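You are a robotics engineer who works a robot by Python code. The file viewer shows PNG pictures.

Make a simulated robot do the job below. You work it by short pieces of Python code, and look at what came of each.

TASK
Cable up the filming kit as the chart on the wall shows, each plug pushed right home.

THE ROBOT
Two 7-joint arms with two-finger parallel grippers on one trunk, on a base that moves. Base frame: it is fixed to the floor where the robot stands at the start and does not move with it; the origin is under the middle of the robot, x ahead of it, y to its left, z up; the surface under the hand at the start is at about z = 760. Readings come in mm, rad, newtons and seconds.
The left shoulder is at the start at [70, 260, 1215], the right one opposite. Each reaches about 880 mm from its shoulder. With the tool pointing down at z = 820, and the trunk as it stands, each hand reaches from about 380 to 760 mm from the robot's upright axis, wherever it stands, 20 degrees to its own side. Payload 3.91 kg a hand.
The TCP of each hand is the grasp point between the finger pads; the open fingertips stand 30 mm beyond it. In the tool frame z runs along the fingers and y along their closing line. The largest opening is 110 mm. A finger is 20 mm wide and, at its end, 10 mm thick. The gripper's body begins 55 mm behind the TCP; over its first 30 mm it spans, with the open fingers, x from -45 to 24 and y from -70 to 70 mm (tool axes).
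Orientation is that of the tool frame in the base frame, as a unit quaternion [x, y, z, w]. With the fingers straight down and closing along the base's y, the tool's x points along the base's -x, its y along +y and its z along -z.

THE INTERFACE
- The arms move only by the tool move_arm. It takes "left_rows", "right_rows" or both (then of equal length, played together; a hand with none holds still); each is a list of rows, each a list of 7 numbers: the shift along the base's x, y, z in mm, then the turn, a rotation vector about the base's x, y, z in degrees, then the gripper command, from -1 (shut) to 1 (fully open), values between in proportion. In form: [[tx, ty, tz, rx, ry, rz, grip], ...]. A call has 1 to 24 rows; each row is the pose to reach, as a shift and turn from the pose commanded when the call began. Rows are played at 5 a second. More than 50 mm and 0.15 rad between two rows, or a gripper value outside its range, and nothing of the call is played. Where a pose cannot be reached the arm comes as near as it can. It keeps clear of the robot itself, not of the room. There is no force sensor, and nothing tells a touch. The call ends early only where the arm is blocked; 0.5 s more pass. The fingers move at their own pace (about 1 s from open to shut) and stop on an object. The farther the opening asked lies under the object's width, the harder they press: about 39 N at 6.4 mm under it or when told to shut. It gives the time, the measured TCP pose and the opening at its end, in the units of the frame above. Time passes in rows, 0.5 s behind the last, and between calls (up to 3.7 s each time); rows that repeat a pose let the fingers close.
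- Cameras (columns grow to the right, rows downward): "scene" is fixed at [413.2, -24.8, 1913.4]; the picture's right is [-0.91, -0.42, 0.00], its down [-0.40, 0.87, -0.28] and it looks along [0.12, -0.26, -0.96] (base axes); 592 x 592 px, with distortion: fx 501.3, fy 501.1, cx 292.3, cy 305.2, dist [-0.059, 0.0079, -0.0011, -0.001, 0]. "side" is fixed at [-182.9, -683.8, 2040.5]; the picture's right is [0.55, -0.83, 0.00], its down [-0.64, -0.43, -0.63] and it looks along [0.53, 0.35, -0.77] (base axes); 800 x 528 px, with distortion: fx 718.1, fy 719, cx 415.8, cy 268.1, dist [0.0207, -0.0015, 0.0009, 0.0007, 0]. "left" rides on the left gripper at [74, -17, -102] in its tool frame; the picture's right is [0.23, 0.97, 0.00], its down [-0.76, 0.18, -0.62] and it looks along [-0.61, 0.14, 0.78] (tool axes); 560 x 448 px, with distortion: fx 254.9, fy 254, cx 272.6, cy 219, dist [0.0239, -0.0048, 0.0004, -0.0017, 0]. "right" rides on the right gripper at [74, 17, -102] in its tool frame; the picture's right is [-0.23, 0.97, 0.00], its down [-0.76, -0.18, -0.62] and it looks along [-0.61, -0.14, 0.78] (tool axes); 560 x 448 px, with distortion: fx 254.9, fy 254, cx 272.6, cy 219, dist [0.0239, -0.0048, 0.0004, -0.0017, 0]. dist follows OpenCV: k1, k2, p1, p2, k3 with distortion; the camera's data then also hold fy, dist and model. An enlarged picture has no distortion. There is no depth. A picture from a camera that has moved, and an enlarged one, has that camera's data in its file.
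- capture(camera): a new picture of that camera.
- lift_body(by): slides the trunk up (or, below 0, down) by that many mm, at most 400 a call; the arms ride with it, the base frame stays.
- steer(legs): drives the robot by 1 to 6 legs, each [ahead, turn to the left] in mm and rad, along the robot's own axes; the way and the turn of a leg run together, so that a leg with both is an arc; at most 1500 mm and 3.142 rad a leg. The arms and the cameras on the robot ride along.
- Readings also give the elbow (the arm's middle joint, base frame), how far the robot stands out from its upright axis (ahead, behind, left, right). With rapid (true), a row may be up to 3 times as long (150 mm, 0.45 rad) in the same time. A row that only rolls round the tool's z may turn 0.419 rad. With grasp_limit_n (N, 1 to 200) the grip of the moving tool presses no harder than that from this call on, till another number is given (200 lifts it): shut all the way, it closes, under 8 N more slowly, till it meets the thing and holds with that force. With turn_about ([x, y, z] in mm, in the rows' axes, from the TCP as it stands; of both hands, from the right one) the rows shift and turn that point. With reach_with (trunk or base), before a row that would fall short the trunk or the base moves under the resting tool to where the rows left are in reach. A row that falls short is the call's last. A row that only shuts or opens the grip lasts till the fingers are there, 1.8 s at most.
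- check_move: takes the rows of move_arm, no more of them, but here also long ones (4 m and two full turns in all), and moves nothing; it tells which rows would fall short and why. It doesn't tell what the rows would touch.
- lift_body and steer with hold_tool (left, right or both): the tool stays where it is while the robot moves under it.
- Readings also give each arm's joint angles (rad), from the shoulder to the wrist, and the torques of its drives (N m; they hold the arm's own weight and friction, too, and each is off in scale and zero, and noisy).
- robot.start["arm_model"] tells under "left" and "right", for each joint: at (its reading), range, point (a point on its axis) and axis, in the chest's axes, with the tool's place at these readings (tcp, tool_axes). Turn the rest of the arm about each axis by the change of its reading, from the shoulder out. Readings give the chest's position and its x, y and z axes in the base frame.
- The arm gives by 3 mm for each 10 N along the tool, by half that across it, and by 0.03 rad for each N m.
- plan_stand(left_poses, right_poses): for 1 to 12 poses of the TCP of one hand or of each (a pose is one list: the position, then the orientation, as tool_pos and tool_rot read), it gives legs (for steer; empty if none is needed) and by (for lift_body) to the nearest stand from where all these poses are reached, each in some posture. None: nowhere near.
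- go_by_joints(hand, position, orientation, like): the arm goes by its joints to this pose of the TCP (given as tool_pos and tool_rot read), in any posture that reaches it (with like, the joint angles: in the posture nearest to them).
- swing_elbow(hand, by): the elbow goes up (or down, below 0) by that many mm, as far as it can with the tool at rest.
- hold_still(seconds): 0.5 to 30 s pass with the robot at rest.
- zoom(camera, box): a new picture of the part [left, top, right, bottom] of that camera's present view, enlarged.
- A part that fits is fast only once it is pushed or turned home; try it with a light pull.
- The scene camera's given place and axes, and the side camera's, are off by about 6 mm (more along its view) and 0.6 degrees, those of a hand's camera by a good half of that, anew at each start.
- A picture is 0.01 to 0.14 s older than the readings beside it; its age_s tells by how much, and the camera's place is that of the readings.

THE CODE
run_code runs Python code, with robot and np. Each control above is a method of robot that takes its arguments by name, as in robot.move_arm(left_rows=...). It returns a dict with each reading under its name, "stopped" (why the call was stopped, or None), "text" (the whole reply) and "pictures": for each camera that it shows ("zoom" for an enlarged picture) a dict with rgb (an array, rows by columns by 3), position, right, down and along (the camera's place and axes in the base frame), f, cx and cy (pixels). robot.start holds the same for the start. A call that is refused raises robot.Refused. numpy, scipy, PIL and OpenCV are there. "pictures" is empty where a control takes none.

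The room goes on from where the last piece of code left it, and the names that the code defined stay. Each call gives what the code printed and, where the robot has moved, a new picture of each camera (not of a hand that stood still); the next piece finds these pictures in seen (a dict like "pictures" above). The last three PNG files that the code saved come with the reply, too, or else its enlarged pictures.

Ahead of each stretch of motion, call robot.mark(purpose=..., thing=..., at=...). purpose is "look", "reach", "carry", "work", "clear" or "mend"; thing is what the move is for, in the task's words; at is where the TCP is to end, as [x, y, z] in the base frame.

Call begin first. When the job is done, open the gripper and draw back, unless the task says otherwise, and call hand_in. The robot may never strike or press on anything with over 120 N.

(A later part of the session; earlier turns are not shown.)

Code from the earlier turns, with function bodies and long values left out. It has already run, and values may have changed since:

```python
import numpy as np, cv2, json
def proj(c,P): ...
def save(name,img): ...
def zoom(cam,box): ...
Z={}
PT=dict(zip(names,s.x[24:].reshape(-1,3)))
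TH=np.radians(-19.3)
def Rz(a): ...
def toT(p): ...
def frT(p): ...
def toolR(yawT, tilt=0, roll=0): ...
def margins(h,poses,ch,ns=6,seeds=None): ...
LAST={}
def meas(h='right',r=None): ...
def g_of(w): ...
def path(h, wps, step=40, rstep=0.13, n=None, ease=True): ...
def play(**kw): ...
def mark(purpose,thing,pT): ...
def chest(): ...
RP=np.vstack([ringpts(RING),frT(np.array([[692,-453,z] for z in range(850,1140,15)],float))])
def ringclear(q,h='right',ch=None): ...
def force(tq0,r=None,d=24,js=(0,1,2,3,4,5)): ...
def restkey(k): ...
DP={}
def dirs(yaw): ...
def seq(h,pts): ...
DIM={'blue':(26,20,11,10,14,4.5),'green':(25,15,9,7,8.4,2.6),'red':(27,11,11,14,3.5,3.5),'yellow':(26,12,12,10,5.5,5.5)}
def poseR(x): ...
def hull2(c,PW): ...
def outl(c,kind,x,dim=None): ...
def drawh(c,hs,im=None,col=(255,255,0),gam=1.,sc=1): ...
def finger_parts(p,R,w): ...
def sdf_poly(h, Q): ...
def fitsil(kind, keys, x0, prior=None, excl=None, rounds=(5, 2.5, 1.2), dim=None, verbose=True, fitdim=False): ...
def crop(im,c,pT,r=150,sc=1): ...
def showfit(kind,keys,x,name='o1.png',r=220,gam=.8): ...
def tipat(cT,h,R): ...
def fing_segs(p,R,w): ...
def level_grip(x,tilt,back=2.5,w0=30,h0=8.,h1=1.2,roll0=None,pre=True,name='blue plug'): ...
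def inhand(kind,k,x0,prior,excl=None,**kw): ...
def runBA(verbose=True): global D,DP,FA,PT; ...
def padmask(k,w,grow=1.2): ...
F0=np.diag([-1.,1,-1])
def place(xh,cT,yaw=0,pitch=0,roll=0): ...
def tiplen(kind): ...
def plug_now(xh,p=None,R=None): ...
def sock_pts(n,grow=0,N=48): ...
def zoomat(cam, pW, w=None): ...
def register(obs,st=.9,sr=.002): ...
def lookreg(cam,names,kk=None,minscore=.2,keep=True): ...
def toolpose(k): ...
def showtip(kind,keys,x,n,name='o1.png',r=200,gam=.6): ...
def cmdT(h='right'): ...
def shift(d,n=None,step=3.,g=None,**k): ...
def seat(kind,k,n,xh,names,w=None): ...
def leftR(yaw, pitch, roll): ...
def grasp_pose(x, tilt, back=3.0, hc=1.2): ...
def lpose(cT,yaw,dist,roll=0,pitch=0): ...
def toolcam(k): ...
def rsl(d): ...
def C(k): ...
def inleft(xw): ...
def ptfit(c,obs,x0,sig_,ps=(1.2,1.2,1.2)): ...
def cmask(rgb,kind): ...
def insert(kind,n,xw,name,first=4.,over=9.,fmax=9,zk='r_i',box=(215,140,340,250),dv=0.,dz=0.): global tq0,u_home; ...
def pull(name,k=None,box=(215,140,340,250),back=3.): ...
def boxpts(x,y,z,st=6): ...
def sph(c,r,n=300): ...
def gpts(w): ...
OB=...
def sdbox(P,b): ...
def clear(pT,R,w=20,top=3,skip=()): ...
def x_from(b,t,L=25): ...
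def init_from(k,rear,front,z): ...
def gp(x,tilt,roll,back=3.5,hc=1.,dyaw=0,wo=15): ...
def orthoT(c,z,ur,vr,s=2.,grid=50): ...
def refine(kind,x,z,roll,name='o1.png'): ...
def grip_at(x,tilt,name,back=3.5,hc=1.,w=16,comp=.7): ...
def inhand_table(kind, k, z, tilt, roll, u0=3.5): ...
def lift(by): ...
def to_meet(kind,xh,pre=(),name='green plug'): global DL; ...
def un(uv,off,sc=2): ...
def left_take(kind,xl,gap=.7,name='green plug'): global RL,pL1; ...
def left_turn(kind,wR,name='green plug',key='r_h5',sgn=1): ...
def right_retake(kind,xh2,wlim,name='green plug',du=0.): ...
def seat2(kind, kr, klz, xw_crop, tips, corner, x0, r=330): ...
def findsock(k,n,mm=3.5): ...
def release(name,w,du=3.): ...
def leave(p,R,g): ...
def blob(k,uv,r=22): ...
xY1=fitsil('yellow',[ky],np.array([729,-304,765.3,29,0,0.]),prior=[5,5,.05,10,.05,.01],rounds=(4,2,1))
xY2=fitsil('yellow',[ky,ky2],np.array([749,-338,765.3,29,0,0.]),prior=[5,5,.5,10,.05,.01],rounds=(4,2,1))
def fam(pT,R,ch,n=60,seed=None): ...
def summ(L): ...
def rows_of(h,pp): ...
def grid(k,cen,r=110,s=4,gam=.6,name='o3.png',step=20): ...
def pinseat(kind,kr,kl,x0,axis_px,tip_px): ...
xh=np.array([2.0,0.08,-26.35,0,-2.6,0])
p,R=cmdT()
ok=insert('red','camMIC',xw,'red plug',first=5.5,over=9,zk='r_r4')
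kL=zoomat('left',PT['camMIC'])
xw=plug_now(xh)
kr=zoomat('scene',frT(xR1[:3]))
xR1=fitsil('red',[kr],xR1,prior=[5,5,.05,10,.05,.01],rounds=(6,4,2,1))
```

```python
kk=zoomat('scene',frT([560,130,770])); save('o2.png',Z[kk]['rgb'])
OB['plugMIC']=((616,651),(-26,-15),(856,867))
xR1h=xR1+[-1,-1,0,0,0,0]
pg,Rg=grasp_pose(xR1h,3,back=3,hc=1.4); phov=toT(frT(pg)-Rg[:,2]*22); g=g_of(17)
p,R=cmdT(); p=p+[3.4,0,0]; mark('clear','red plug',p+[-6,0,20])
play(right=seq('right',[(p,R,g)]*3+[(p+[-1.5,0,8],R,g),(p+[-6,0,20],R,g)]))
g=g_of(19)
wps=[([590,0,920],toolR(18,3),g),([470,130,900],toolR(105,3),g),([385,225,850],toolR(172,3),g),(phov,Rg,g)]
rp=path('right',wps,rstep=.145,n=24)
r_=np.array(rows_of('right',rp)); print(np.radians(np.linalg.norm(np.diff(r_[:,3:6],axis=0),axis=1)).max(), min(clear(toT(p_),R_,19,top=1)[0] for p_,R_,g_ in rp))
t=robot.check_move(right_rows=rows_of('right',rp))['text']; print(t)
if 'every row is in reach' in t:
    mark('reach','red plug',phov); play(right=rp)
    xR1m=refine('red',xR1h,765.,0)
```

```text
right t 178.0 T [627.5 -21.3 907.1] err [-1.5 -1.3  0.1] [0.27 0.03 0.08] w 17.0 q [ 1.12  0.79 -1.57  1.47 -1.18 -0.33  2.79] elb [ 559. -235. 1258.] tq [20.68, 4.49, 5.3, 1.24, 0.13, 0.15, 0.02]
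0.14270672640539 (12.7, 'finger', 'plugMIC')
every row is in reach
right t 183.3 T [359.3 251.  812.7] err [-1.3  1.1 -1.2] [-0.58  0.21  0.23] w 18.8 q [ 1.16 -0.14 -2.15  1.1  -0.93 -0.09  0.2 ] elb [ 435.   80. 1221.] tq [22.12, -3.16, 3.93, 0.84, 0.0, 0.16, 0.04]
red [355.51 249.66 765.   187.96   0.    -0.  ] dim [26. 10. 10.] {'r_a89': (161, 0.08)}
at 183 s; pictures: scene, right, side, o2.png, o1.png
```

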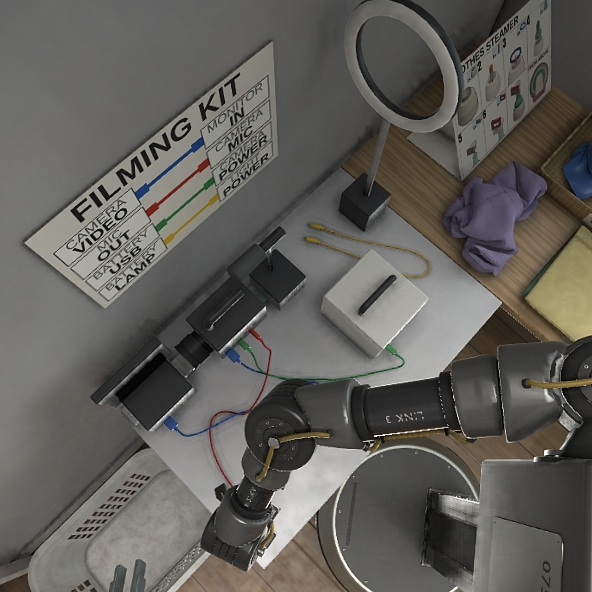

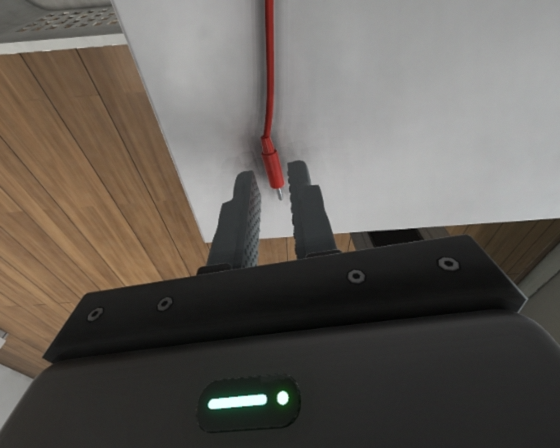

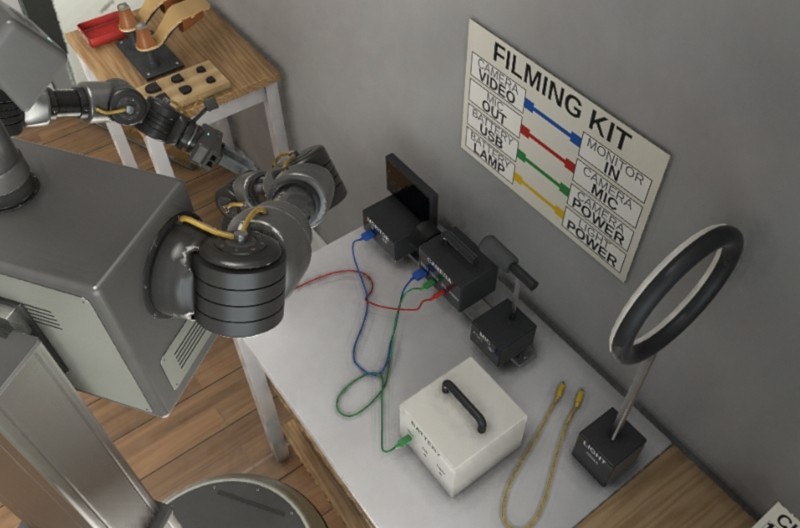

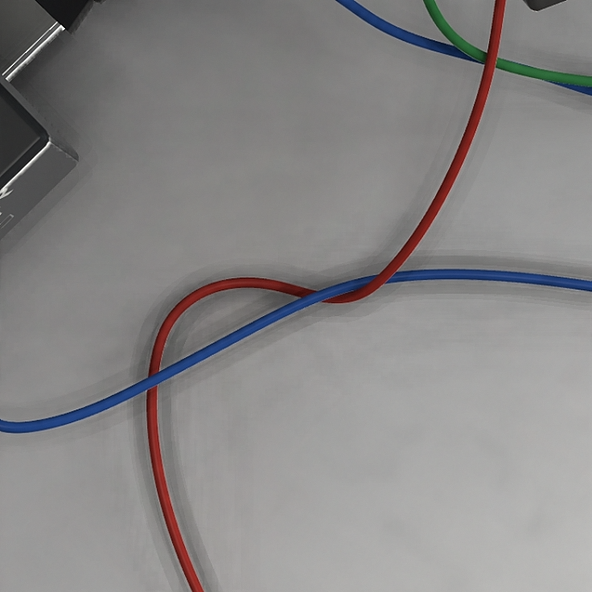

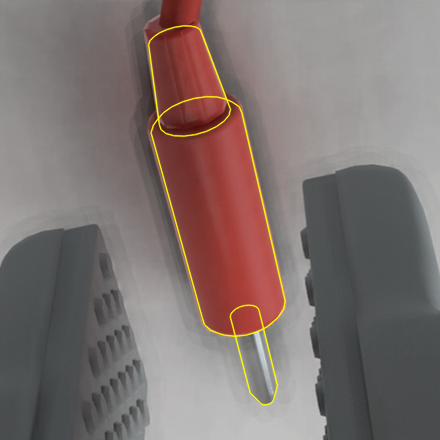

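```python
xR1=np.r_[(xR1m[:2]*.7+xR1[:2]*.3),765,188,0,0]; tqh=np.array(LAST['right_joint torques'])
pg,Rg=grip_at(xR1,3.5,'red plug',back=3.,hc=1.3,w=17)
print('F',force(tqh),LAST['right_gripper_width'])
Z['r_r6']=zoom('right',[222,135,322,225]); Z['T:r_r6']=Z['r_r6']
pm,Rm=meas(); A=Rz(TH).T@Rm@F0; xh=np.r_[A.T@(xR1[:3]-toT(pm)),0,-3.5,0]; print(xh); xh[1]=0.08
showfit('red',['T:r_r6'],xh,r=260,gam=.6)
S=toT(PT['micOUT']); pp,Rp=place(xh,S-[9+tiplen('red'),0,0]); ph,Rh=place(xh,S-[13,0,0]); print(pp,ph,clear(pp,Rp,10),clear(ph,Rh,17),clear(ph+[6,0,0],Rh,10,top=4))
p,R=cmdT()
wps=[(p+[8,-6,48],toolR(176,3.5),-1),([430,120,905],toolR(125,3.5),-1),([520,-30,915],toolR(62,3.5),-1),([590,-135,890],toolR(14,3.5),-1),(pp+[0,6,14],toolR(2,3.5),-1),(pp,Rp,-1)]
rp=path('right',wps,rstep=.14,step=35,n=25)
r_=np.array(rows_of('right',rp)); print(np.radians(np.linalg.norm(np.diff(r_[:,3:6],axis=0),axis=1)).max())
for p_,R_,g_ in rp[10:]: print(np.round(toT(p_)),clear(toT(p_),R_,10,top=1),np.round(plug_now(xh,p_,R_)[:4]))
m,Q,_=margins('right',[(p_,R_) for p_,R_,_ in rp]+[(frT(ph+[9,0,0]),Rh)],chest()); print(m.round(2))
```

```text
right t 184.5 T [360.5 248.3 790.5] err [-0.7 -1.4 -1.4] [-0.37  0.1   0.29] w 17.1 q [ 1.07 -0.14 -2.09  0.98 -0.94 -0.12  0.08] elb [ 423.   71. 1197.] tq [21.9, -3.67, 3.59, 1.04, 0.12, 0.06, 0.04]
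right t 185.0 T [360.7 248.5 790.3] err [-0.5 -1.2 -1.6] [-0.37  0.1   0.29] w 8.7 q [ 1.07 -0.14 -2.09  0.98 -0.94 -0.12  0.08] elb [ 423.   71. 1197.] tq [20.98, -4.57, 3.65, 0.79, 0.09, 0.11, 0.08]
F [-0.3  0.4 -2.3] 8.7
[  3.176  -2.163 -25.541   0.     -3.5     0.   ]
[ 610.603 -174.142  837.26 ] [ 632.803 -174.142  837.26 ] [(9.1, 'finger', 'battery'), (12.7, 'rail', 'battery'), (27.4, 'cam', 'bathandle')] [(5.9, 'finger', 'mic'), (21.4, 'wrist', 'michead'), (22.9, 'rail', 'battery')] [(-0.1, 'finger', 'mic'), (15.8, 'wrist', 'michead'), (17.7, 'wrist', 'mictail'), (23.7, 'box', 'michead')]
0.13823964387967846
[459.  72. 908.] [(101.1, 'finger', 'cableVID')] [458.  77. 883. 105.]
[470.  53. 909.] [(89.9, 'finger', 'cableVID')] [469.  58. 884.  97.]
[481.  34. 911.] [(79.9, 'finger', 'cableVID')] [481.  39. 885.  89.]
[493.  15. 912.] [(67.7, 'finger', 'cableVID')] [493.  20. 887.  81.]
[504.  -3. 913.] [(60.1, 'finger', 'cableVID')] [505.   1. 888.  73.]
[515. -22. 914.] [(62.4, 'finger', 'cableVID')] [517. -18. 889.  65.]
[527. -40. 913.] [(71.2, 'finger', 'cableVID')] [529. -36. 887.  57.]
[538. -58. 908.] [(68.0, 'finger', 'plugMIC')] [541. -54. 883.  49.]
[550. -75. 904.] [(70.5, 'finger', 'plugMIC')] [553. -72. 879.  41.]
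[561. -92. 900.] [(63.1, 'box', 'camera')] [565. -90. 875.  34.]
[ 573. -110.  896.] [(51.1, 'finger', 'battery')] [ 577. -107.  871.   26.]
[ 585. -127.  892.] [(33.5, 'finger', 'battery')] [ 589. -125.  867.   18.]
[ 597. -146.  877.] [(14.8, 'finger', 'battery')] [ 602. -145.  852.   10.]
[ 610. -167.  853.] [(11.5, 'finger', 'battery')] [ 615. -167.  827.    2.]
[ 611. -174.  837.] [(9.1, 'finger', 'battery')] [ 615. -174.  812.   -0.]
[0.34 0.37 0.43 0.45 0.45 0.46 0.46 0.46 0.46 0.47 0.47 0.47 0.47 0.48 0.48 0.48 0.49 0.5  0.51 0.52 0.52 0.53 0.52 0.51 0.53 0.57]
at 185 s; pictures: scene, right, side, o1.png
```

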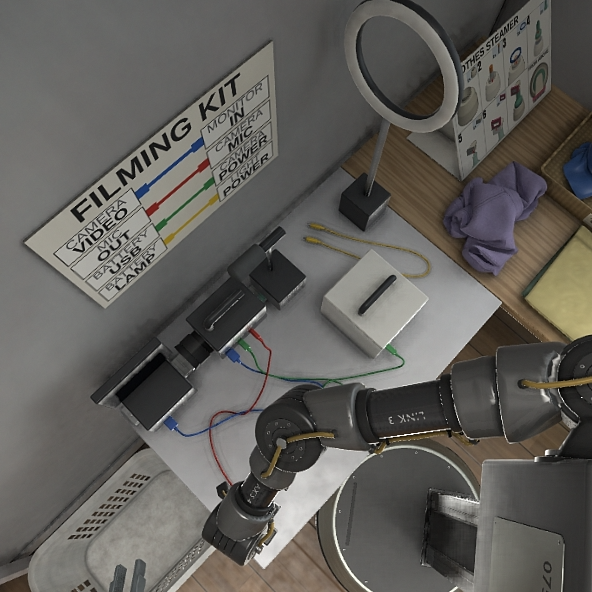

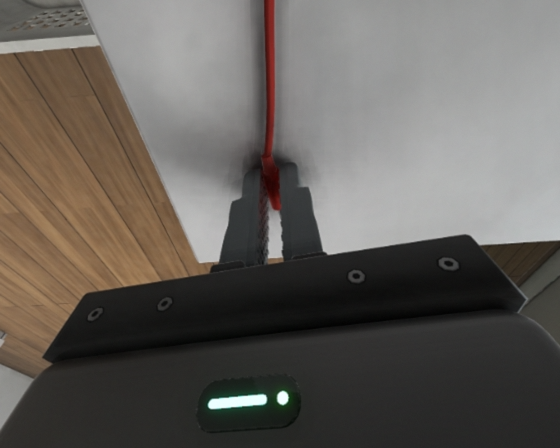

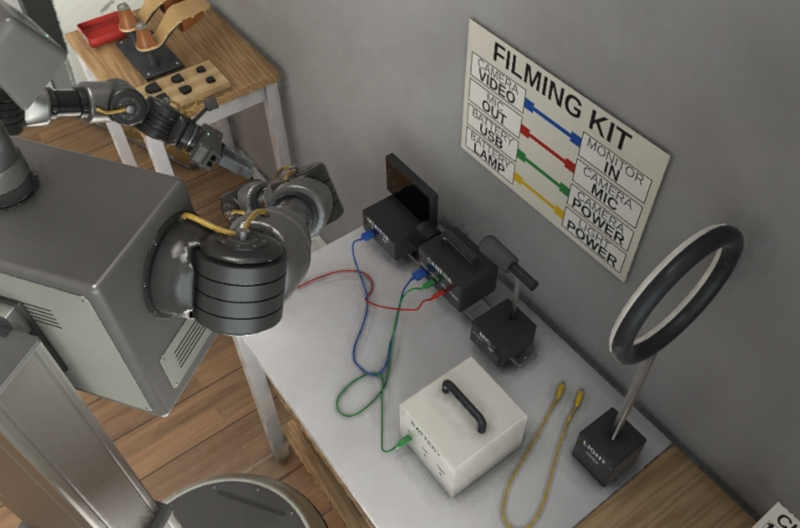

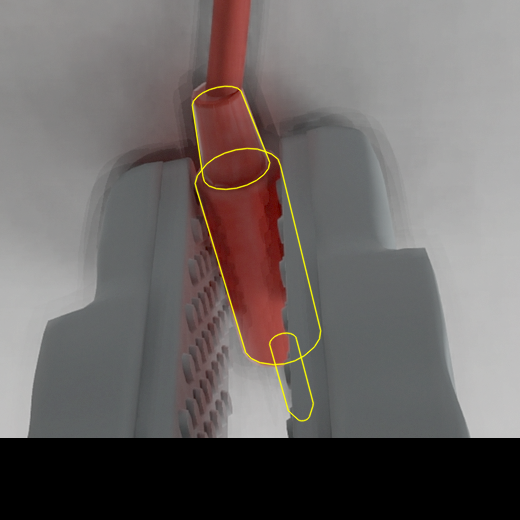

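```python
rp=path('right',wps,rstep=.14,step=35,n=24)
r_=np.array(rows_of('right',rp)); print(np.radians(np.linalg.norm(np.diff(r_[:,3:6],axis=0),axis=1)).max(), min(clear(toT(p_),R_,10,top=1)[0] for p_,R_,g_ in rp))
t=robot.check_move(right_rows=rows_of('right',rp))['text']; print(t)
if 'every row is in reach' in t:
    mark('carry','red plug',pp); play(right=rp)
    Z['r_r7']=zoom('right',[215,140,340,250]); kL=zoomat('left',PT['micOUT']); kS=zoomat('side',PT['micOUT'])
    xw=plug_now(xh); showtip('red',['r_r7',kL,kS],xw,'micOUT',r=230)
    print(ringclear(np.array(LAST['right_joint angles']))[0])
```

```text
0.1442500631787948 (9.1, 'finger', 'battery')
every row is in reach
right t 190.3 T [ 609.5 -176.3  838. ] err [-1.1 -2.1  0.7] [ 0.38 -0.15  0.31] w 8.7 q [ 0.85  1.06 -1.56  1.5  -0.86 -0.33  2.49] elb [ 511. -349. 1244.] tq [15.07, 10.57, 4.57, 1.1, 0.08, 0.1, 0.04]
[ 42.  47. 190. 226. 193. 251. 245.]
at 190 s; pictures: scene, right, side, o1.png
```

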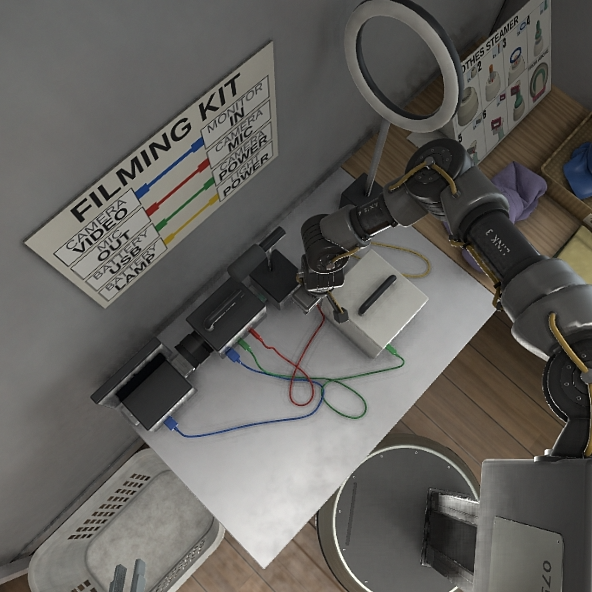

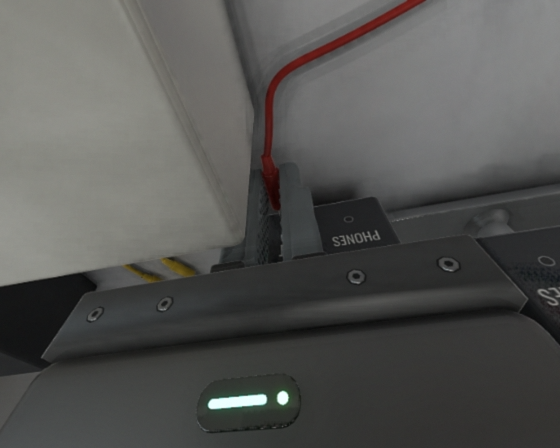

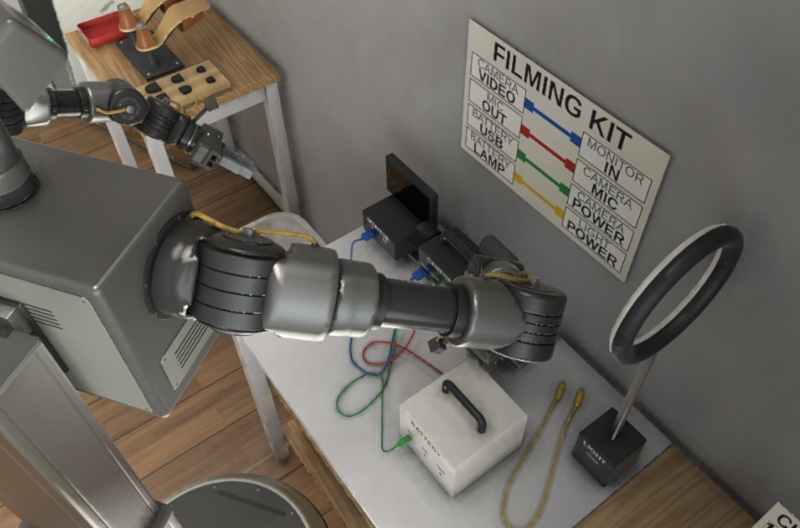

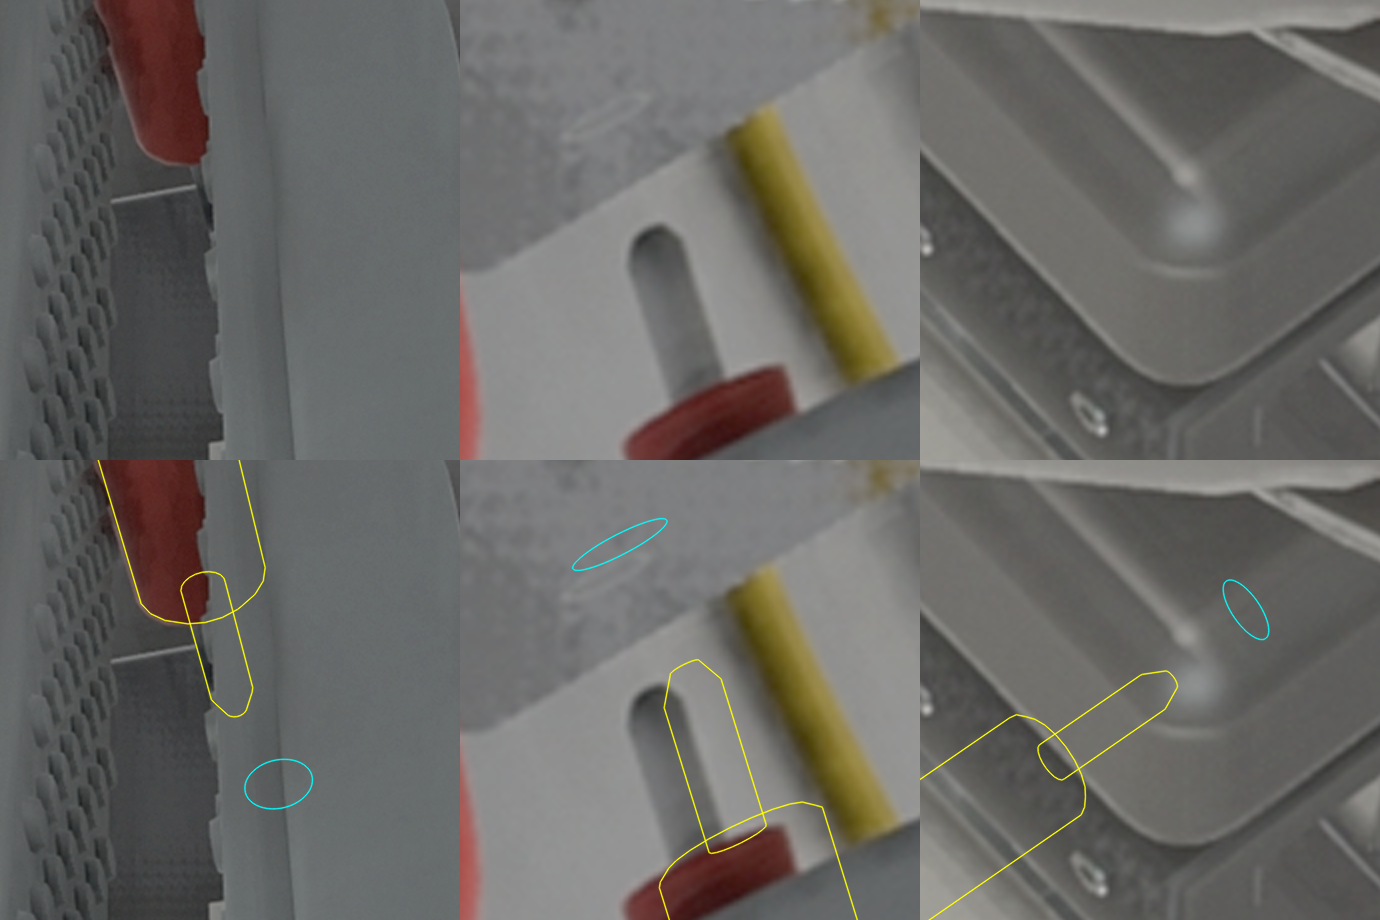

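```python
im1=lookreg('right',['micPH','camPH'],keep=False)
kP=zoomat('left',PT['camPH']); kM=zoomat('left',PT['micPH'])
for n,k in(('camPH',kP),('micPH',kM),('micOUT',kL)): print(n,findsock(k,n,mm=5))
save('o2.png',im1)
c=C(kL); q=proj(c,PT['micOUT'])[0]
g=Z[kL]['rgb'].astype(float); u,v=q.astype(int); sub=g[v-40:v+80,u-60:u+60]; 
grid(kL,q+[0,25],r=65,s=7,step=10,gam=1.)
save('o1.png',Z[kL]['rgb'])
```

```text
micPH 0.86 [-0.17 -0.46];  camPH 0.84 [-1.19 -0.6 ];
right reg [-0.07  0.3  -0.72] [ 0.8 -0.3  0.8] res [-0.2  0.3  0.2 -0.2]
camPH (array([279.317, 234.141]), np.float64(0.34932759653507656), array([-1.429,  2.71 ]))
micPH (array([288.128, 216.169]), np.float64(-0.02757326838483475), array([ 1.697, -3.23 ]))
micOUT (array([285.614, 215.306]), np.float64(-0.004428705631848614), array([ 0.69 , -4.199]))
origin 219 184 scale 7
at 190 s; pictures: o2.png, o3.png, o1.png
```

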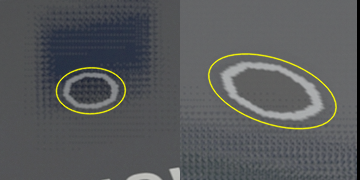

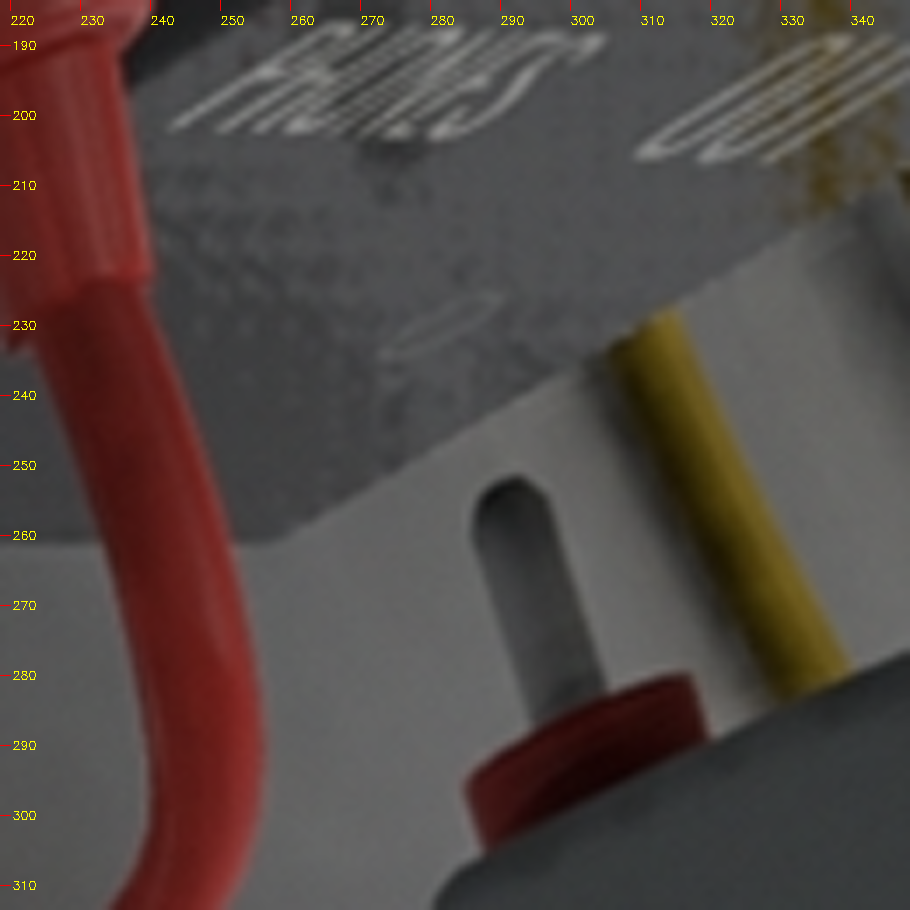

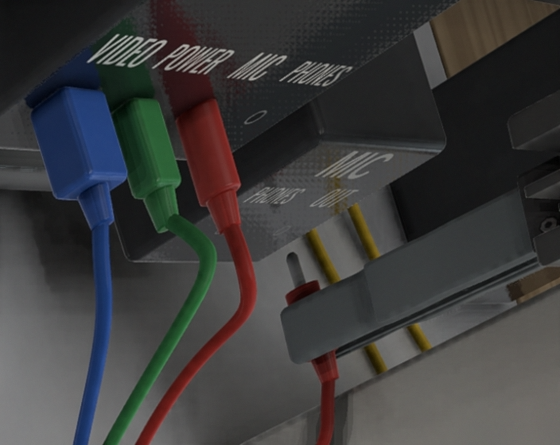

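```python
register([(kP,'camPH',np.array([279.317,234.141])),(kL,'micOUT',np.array([281.4,230.3]))],st=1.5,sr=.006)
xh1=pinseat('red','r_r7',kL,xh,[(292,260),(295.4,270),(299,280)],(289.8,253))
xw=plug_now(xh1,*toolpose('r_r7')); print(xw, xw[:3]+poseR(xw)[:,0]*tiplen('red')-toT(PT['micOUT']))
xw0=plug_now(xh,*toolpose('r_r7')); print(xw0[:3]+poseR(xw0)[:,0]*tiplen('red')-toT(PT['micOUT']))
Z['T:r_r7']=Z['r_r7']; showfit('red',['T:r_r7'],xh1,r=260,name='o2.png',gam=.6)
showtip('red',['r_r7',kL],xw,'micOUT',r=230)
```

```text
left reg [0.55 0.34 0.15] [-2.9 -0.4  1.2] res [ 0.2  0.3 -0.2 -0.3]
seat [  3.82   0.08 -25.86   0.    -4.39   0.  ] [-0.3 -0.2  0.4 -0.  -0.6]
[ 615.781 -176.34   811.899    0.377   -0.85     0.465] [-8.554 -2.106 -0.45 ]
[-9.219 -2.115  0.24 ]
at 190 s; pictures: o2.png, o1.png
```

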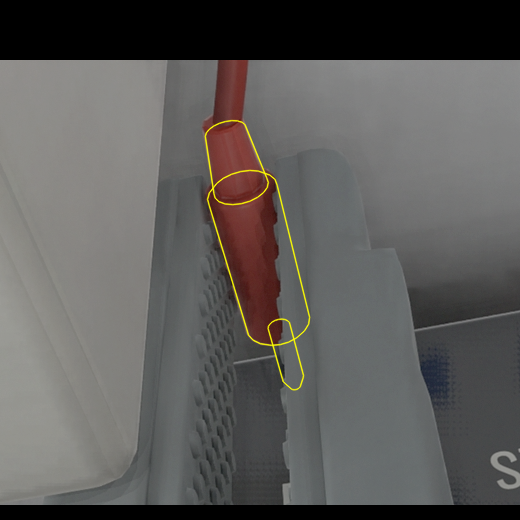

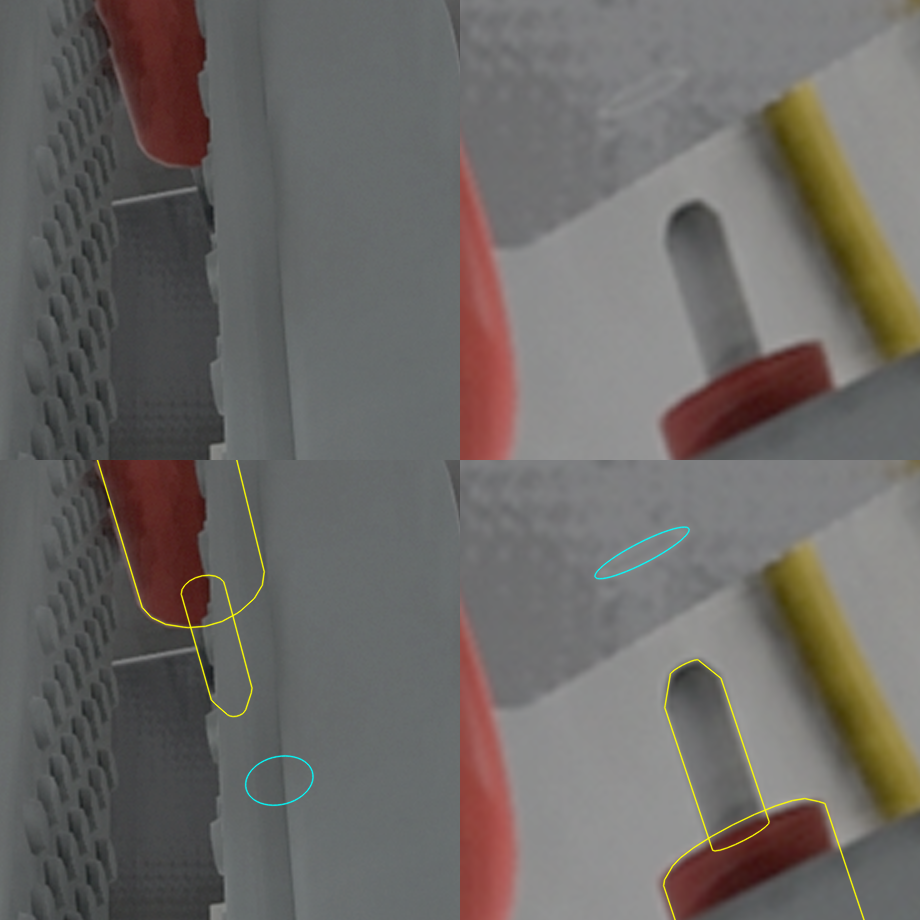

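```python
xh=np.array([3.6,0.08,-25.85,0,-4.1,0])
p,R=cmdT(); mark('work','red plug',p+[22,1.3,.4])
play(right=seq('right',[(p+[2.5,1.,.3],R,-1),(p+[5,1.4,.5],R,-1)]))
Z['r_r8']=zoom('right',[215,140,340,250]); kL=zoomat('left',PT['micOUT']); kP=zoomat('left',PT['camPH'])
im1=lookreg('right',['micPH','camPH'],keep=False)
print(findsock(kP,'camPH',mm=4), restkey(kL) in DP)
xw=plug_now(xh,*toolpose('r_r8')); print(xw, xw[:3]+poseR(xw)[:,0]*tiplen('red')-toT(PT['micOUT']))
showtip('red',['r_r8',kL],xw,'micOUT',r=230)
```

```text
right t 191.0 T [ 614.6 -173.   837.1] err [-1.  -0.2 -0.7] [ 0.38 -0.15  0.42] w 8.7 q [ 0.85  1.05 -1.56  1.48 -0.87 -0.32  2.48] elb [ 513. -342. 1247.] tq [15.18, 10.46, 4.44, 1.19, 0.06, 0.08, 0.06]
  micPH 0.85 [-0.45  1.17];  camPH 0.86 [-1.81  1.41];
right reg [ 0.1  -0.98 -0.94] [-0.6 -0.5  0.5] res [-0.2 -0.1  0.1 -0. ]
(array([280.047, 228.549]), np.float64(0.3489626421172573), array([-1.345,  2.656])) False
[ 620.587 -173.098  811.415    0.496   -0.557    0.414] [-3.747  1.191 -0.8  ]
at 191 s; pictures: scene, right, side, o1.png
```

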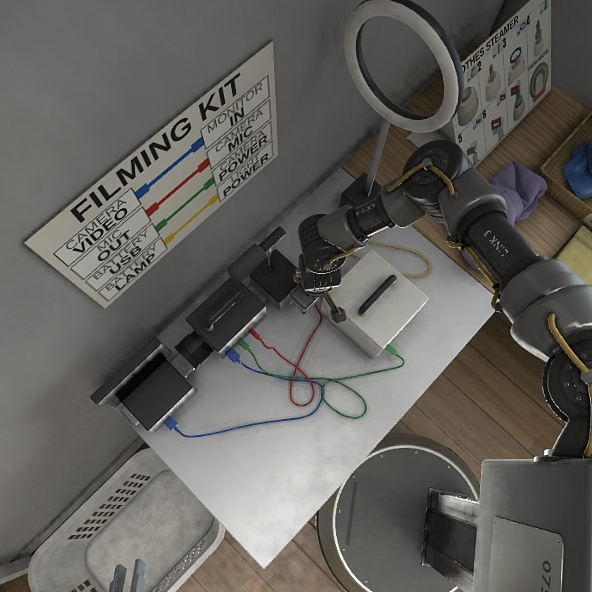

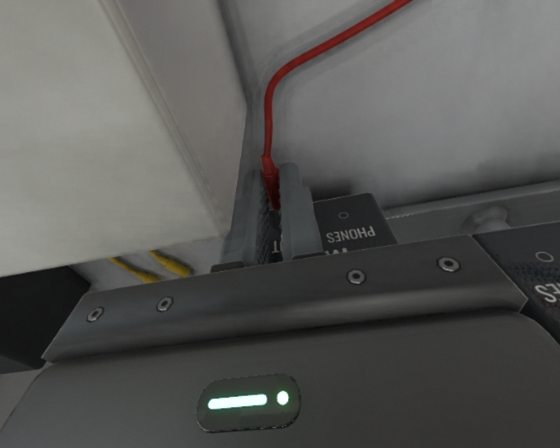

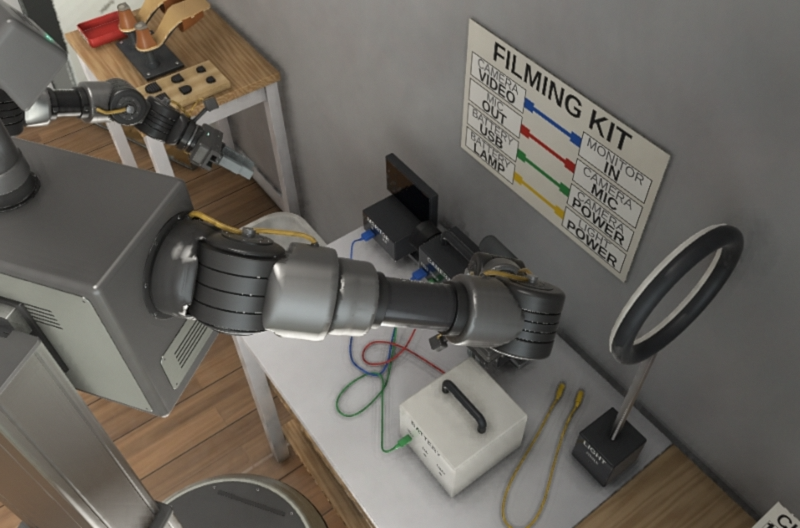

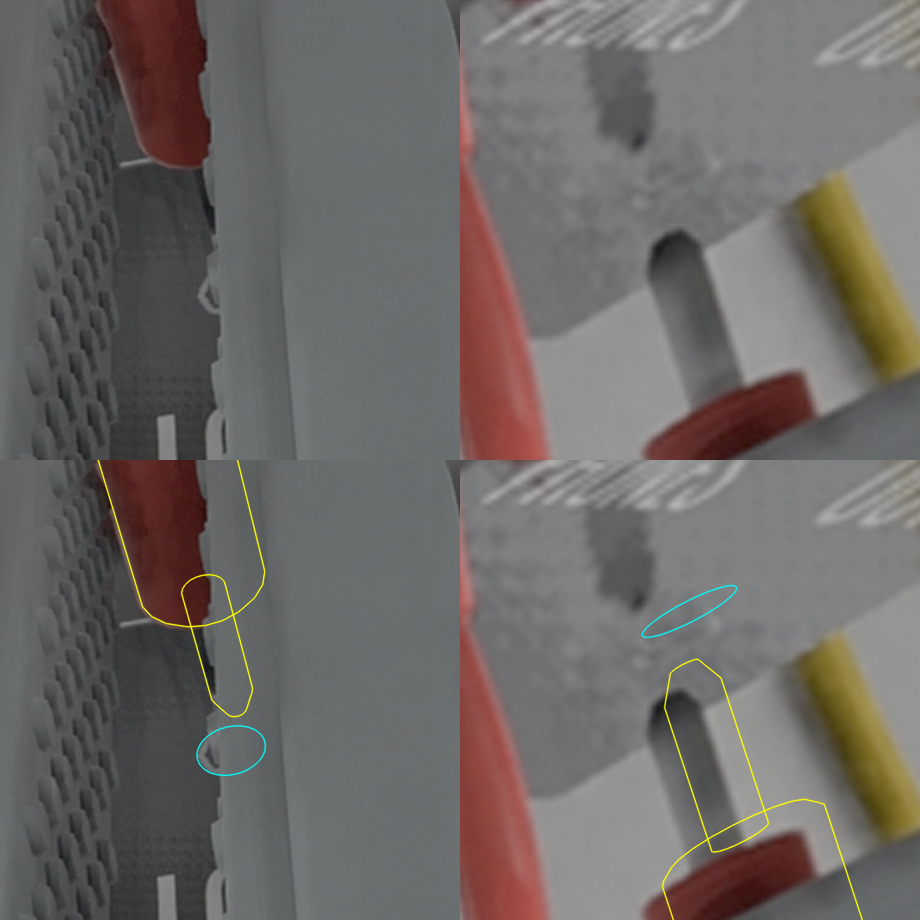

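```python
ok=insert('red','micOUT',xw,'red plug',first=5.,over=8.5,zk='r_r9',dv=.5,dz=-.4)
kL=zoomat('left',PT['micOUT'])
xw=plug_now(xh); showtip('red',['r_r9b' if ok else 'r_r9a',kL],xw,'micOUT',r=260)
```

```text
right t 192.2 T [ 622.8 -173.9  837.9] err [-2.3 -0.5 -0.3] [0.43 0.2  0.43] w 8.7 q [ 0.86  1.05 -1.55  1.45 -0.88 -0.3   2.46] elb [ 519. -340. 1244.] tq [17.01, 11.51, 5.19, -0.17, 0.51, -0.53, 0.05]
F [ 3.4 -0.6  0.3] depth by reading 4.4
right t 193.9 T [ 631.9 -173.2  837.3] err [-9.1  0.3 -0.9] [0.45 0.79 0.31] w 8.7 q [ 0.87  1.03 -1.54  1.38 -0.89 -0.26  2.43] elb [ 520. -336. 1245.] tq [22.22, 14.7, 7.38, -2.91, 2.08, -2.47, 0.12]
F [13.5 -2.2  2.2] short of home by reading -0.4
at 194 s; pictures: scene, right, side, o1.png
```

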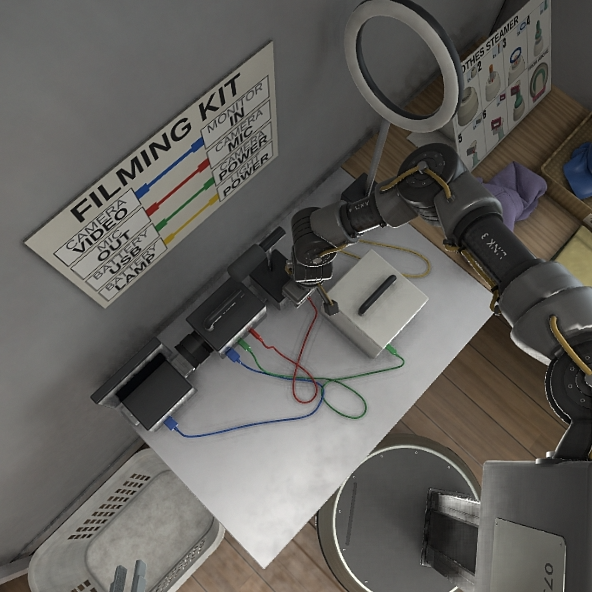

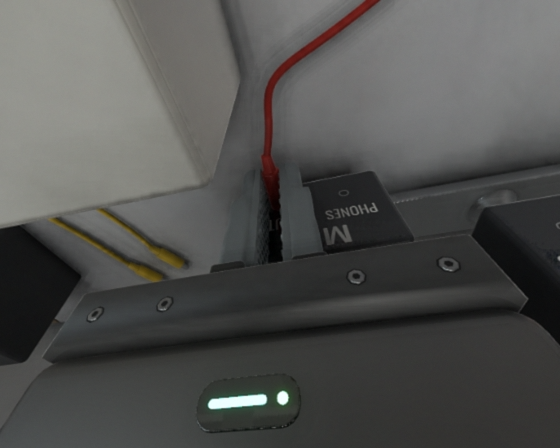

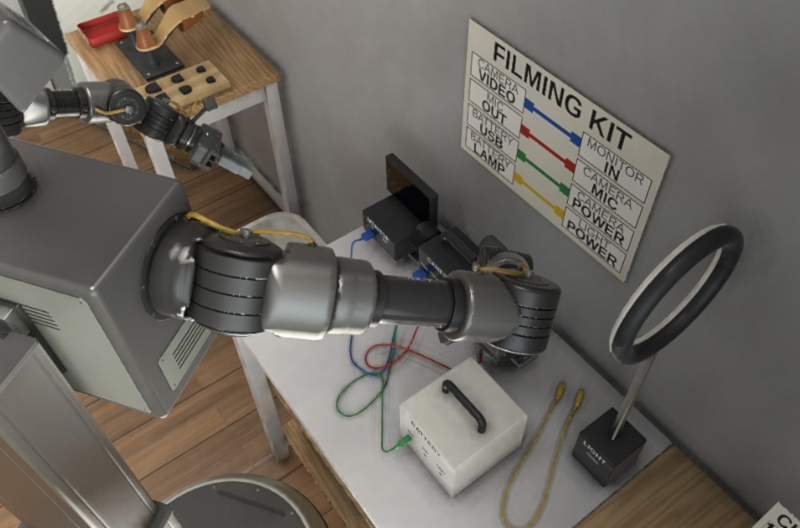

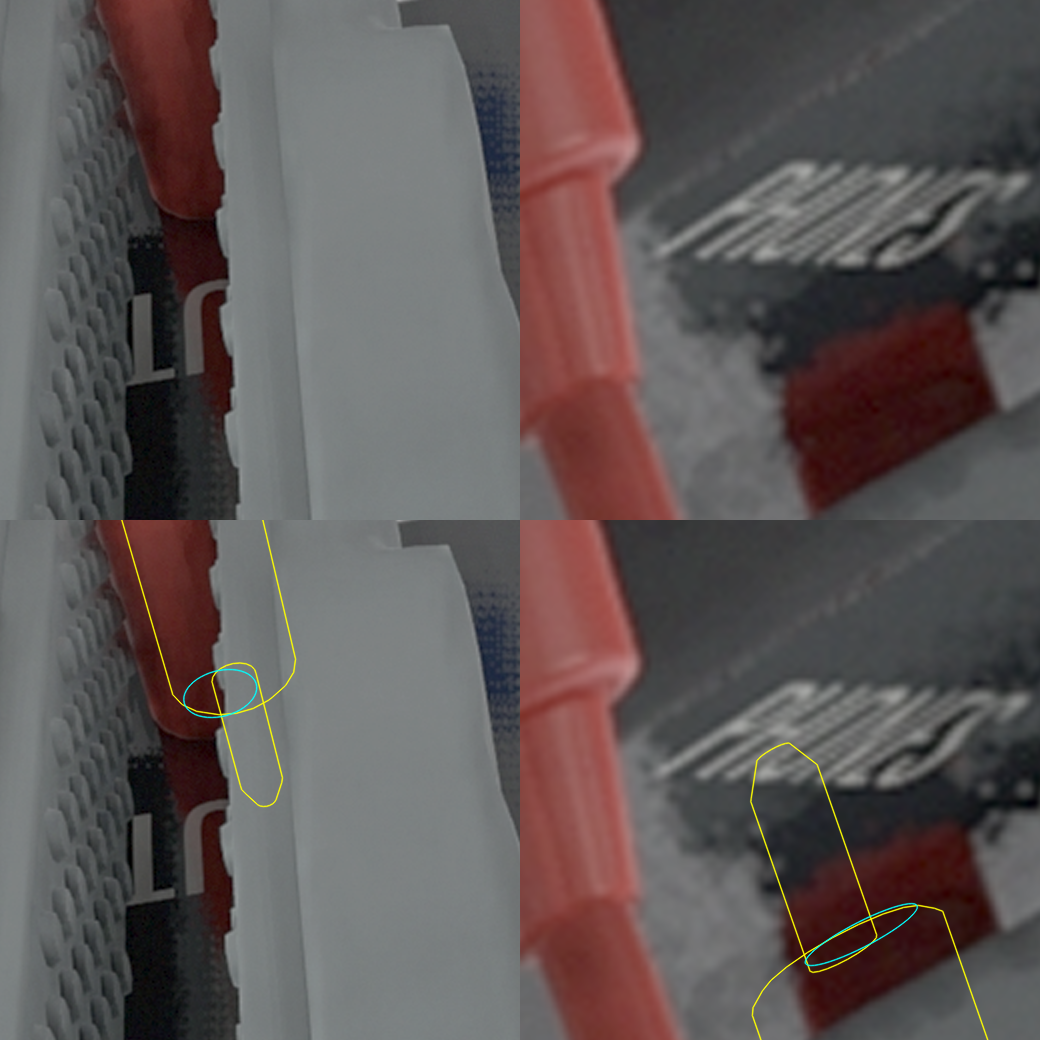

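```python
pull('red plug','r_r10',back=3.8)
kL=zoomat('left',PT['micOUT'])
xw=plug_now(xh); showtip('red',['r_r10',kL],xw,'micOUT',r=260)
OB['plugOUT']=((615,651),(-179,-169),(807,817)); OB['plugUSB']=((378,416),(-224,-211),(801,809))
ky=zoomat('scene',frT([735,-320,765])); ky2=zoomat('side',frT([735,-320,765]))
xY1=fitsil('yellow',[ky2],xY1,prior=[5,5,.05,10,.05,.01],rounds=(4,2,1)) if 0 else xY1
a=fitsil('yellow',[ky,ky2],xY1,prior=[5,5,2,10,.05,.01],rounds=(4,2,1)); b=fitsil('yellow',[ky,ky2],xY2,prior=[5,5,2,10,.05,.01],rounds=(4,2,1))
showfit('yellow',[ky,ky2],b,name='o2.png')
```

```text
right t 194.9 T [ 632.4 -174.2  836.1] err [ 4.3 -0.7 -2.1] [ 0.47 -0.61 -0.04] w 8.7 q [ 0.89  1.04 -1.59  1.43 -0.86 -0.29  2.47] elb [ 520. -337. 1249.] tq [11.19, 9.9, 2.49, 3.08, -1.1, 1.07, 0.1]
F [-6.3 -0.3 -0.9] moved back by reading -0.5
yellow [ 730.62 -302.55  764.99   28.49    0.      0.  ] dim [26.  10.6 10.6] {'side_a103': (191, 0.13)}
yellow [ 748.76 -337.63  766.16   28.54   -0.      0.  ] dim [26.  10.6 10.6] {'side_a103': (196, 0.15)}
at 195 s; pictures: scene, left, side, o1.png, o2.png
```

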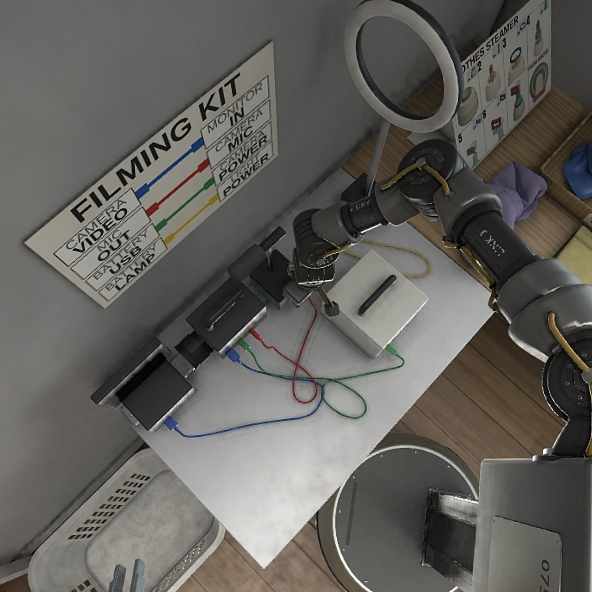

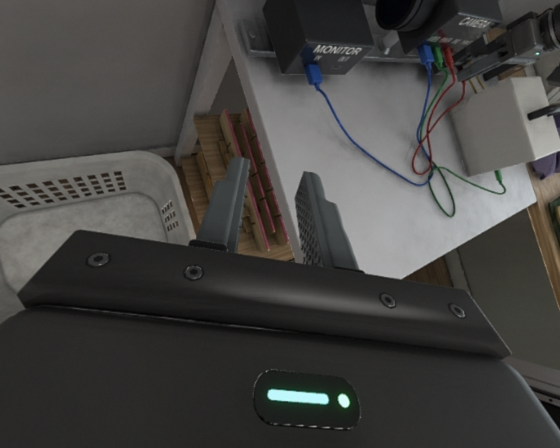

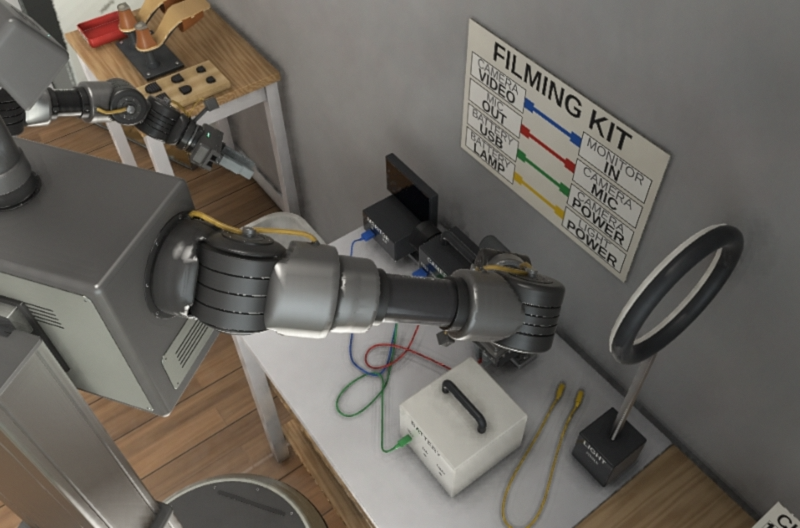

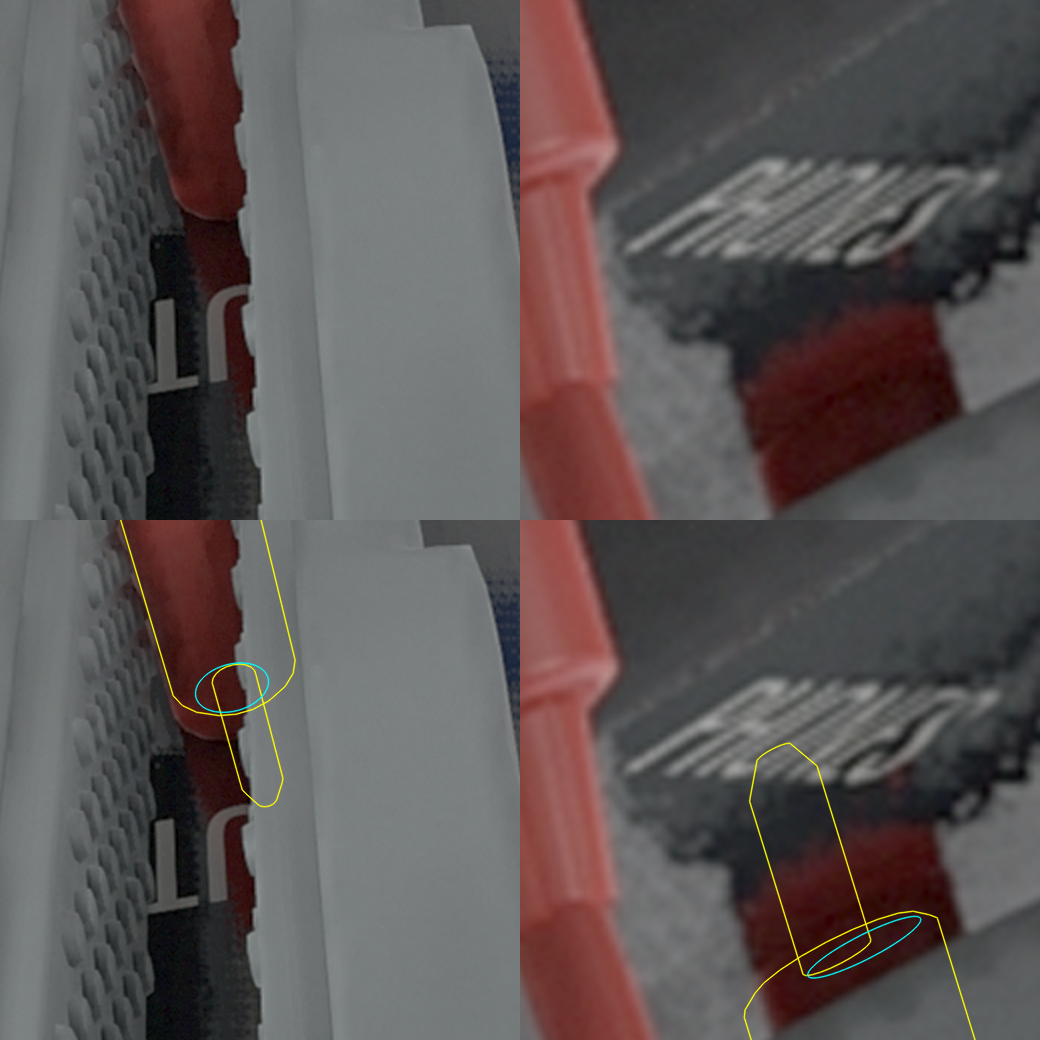

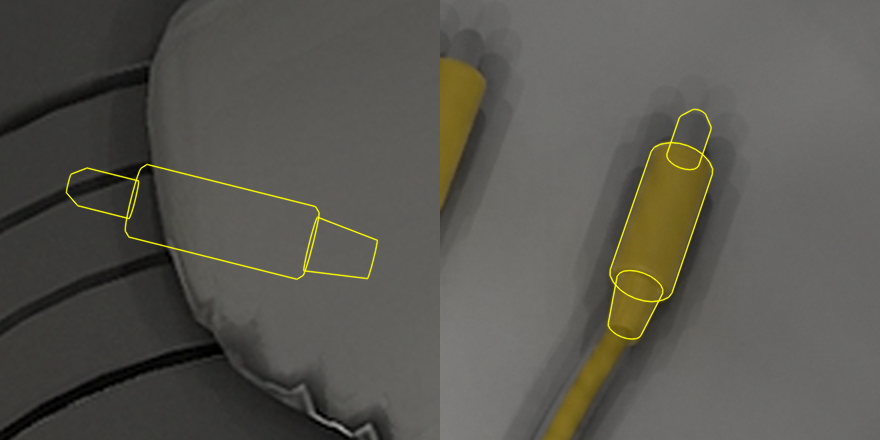

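```python
q=np.array(LAST['right_joint angles']); rc,tp,pts=ringclear(q); print(np.round(toT(pts)))
ims=[]
for cam,w in(('scene',230),('side',330)):
    k=zoomat(cam,(pts[3]*.5+pts[5]*.5)+frT([30,-60,0])-frT([0,0,0]),w); c=C(k); im=drawh(c,[],gam=.6,sc=1).copy()
    P=proj(c,pts[2:]); 
    for a,b in zip(P[:-1],P[1:]): cv2.line(im,tuple(a.astype(int)),tuple(b.astype(int)),(255,0,0),1)
    for t in np.linspace(0,1,7):
        X=pts[3]+(pts[4]-pts[3])*t; r=c['f']*40/((X-c['position'])@c['along']); cv2.circle(im,tuple(proj(c,X)[0].astype(int)),int(r),(0,255,255),1)
    X=pts[5]; r=c['f']*50/((X-c['position'])@c['along']); cv2.circle(im,tuple(proj(c,X)[0].astype(int)),int(r),(0,255,0),1)
    for a in proj(c,RP): cv2.circle(im,tuple(a.astype(int)),2,(255,255,0),-1)
    save('o%d.png'%(len(ims)+1),cv2.resize(im,None,fx=1.5,fy=1.5)); ims.append(im)
```

```text
[[ 166. -116. 1387.]
 [ 207. -176. 1387.]
 [ 299. -232. 1351.]
 [ 521. -338. 1249.]
 [ 631. -192. 1103.]
 [ 618. -177. 1028.]
 [ 622. -176.  973.]]
at 195 s; pictures: o1.png, o2.png
```

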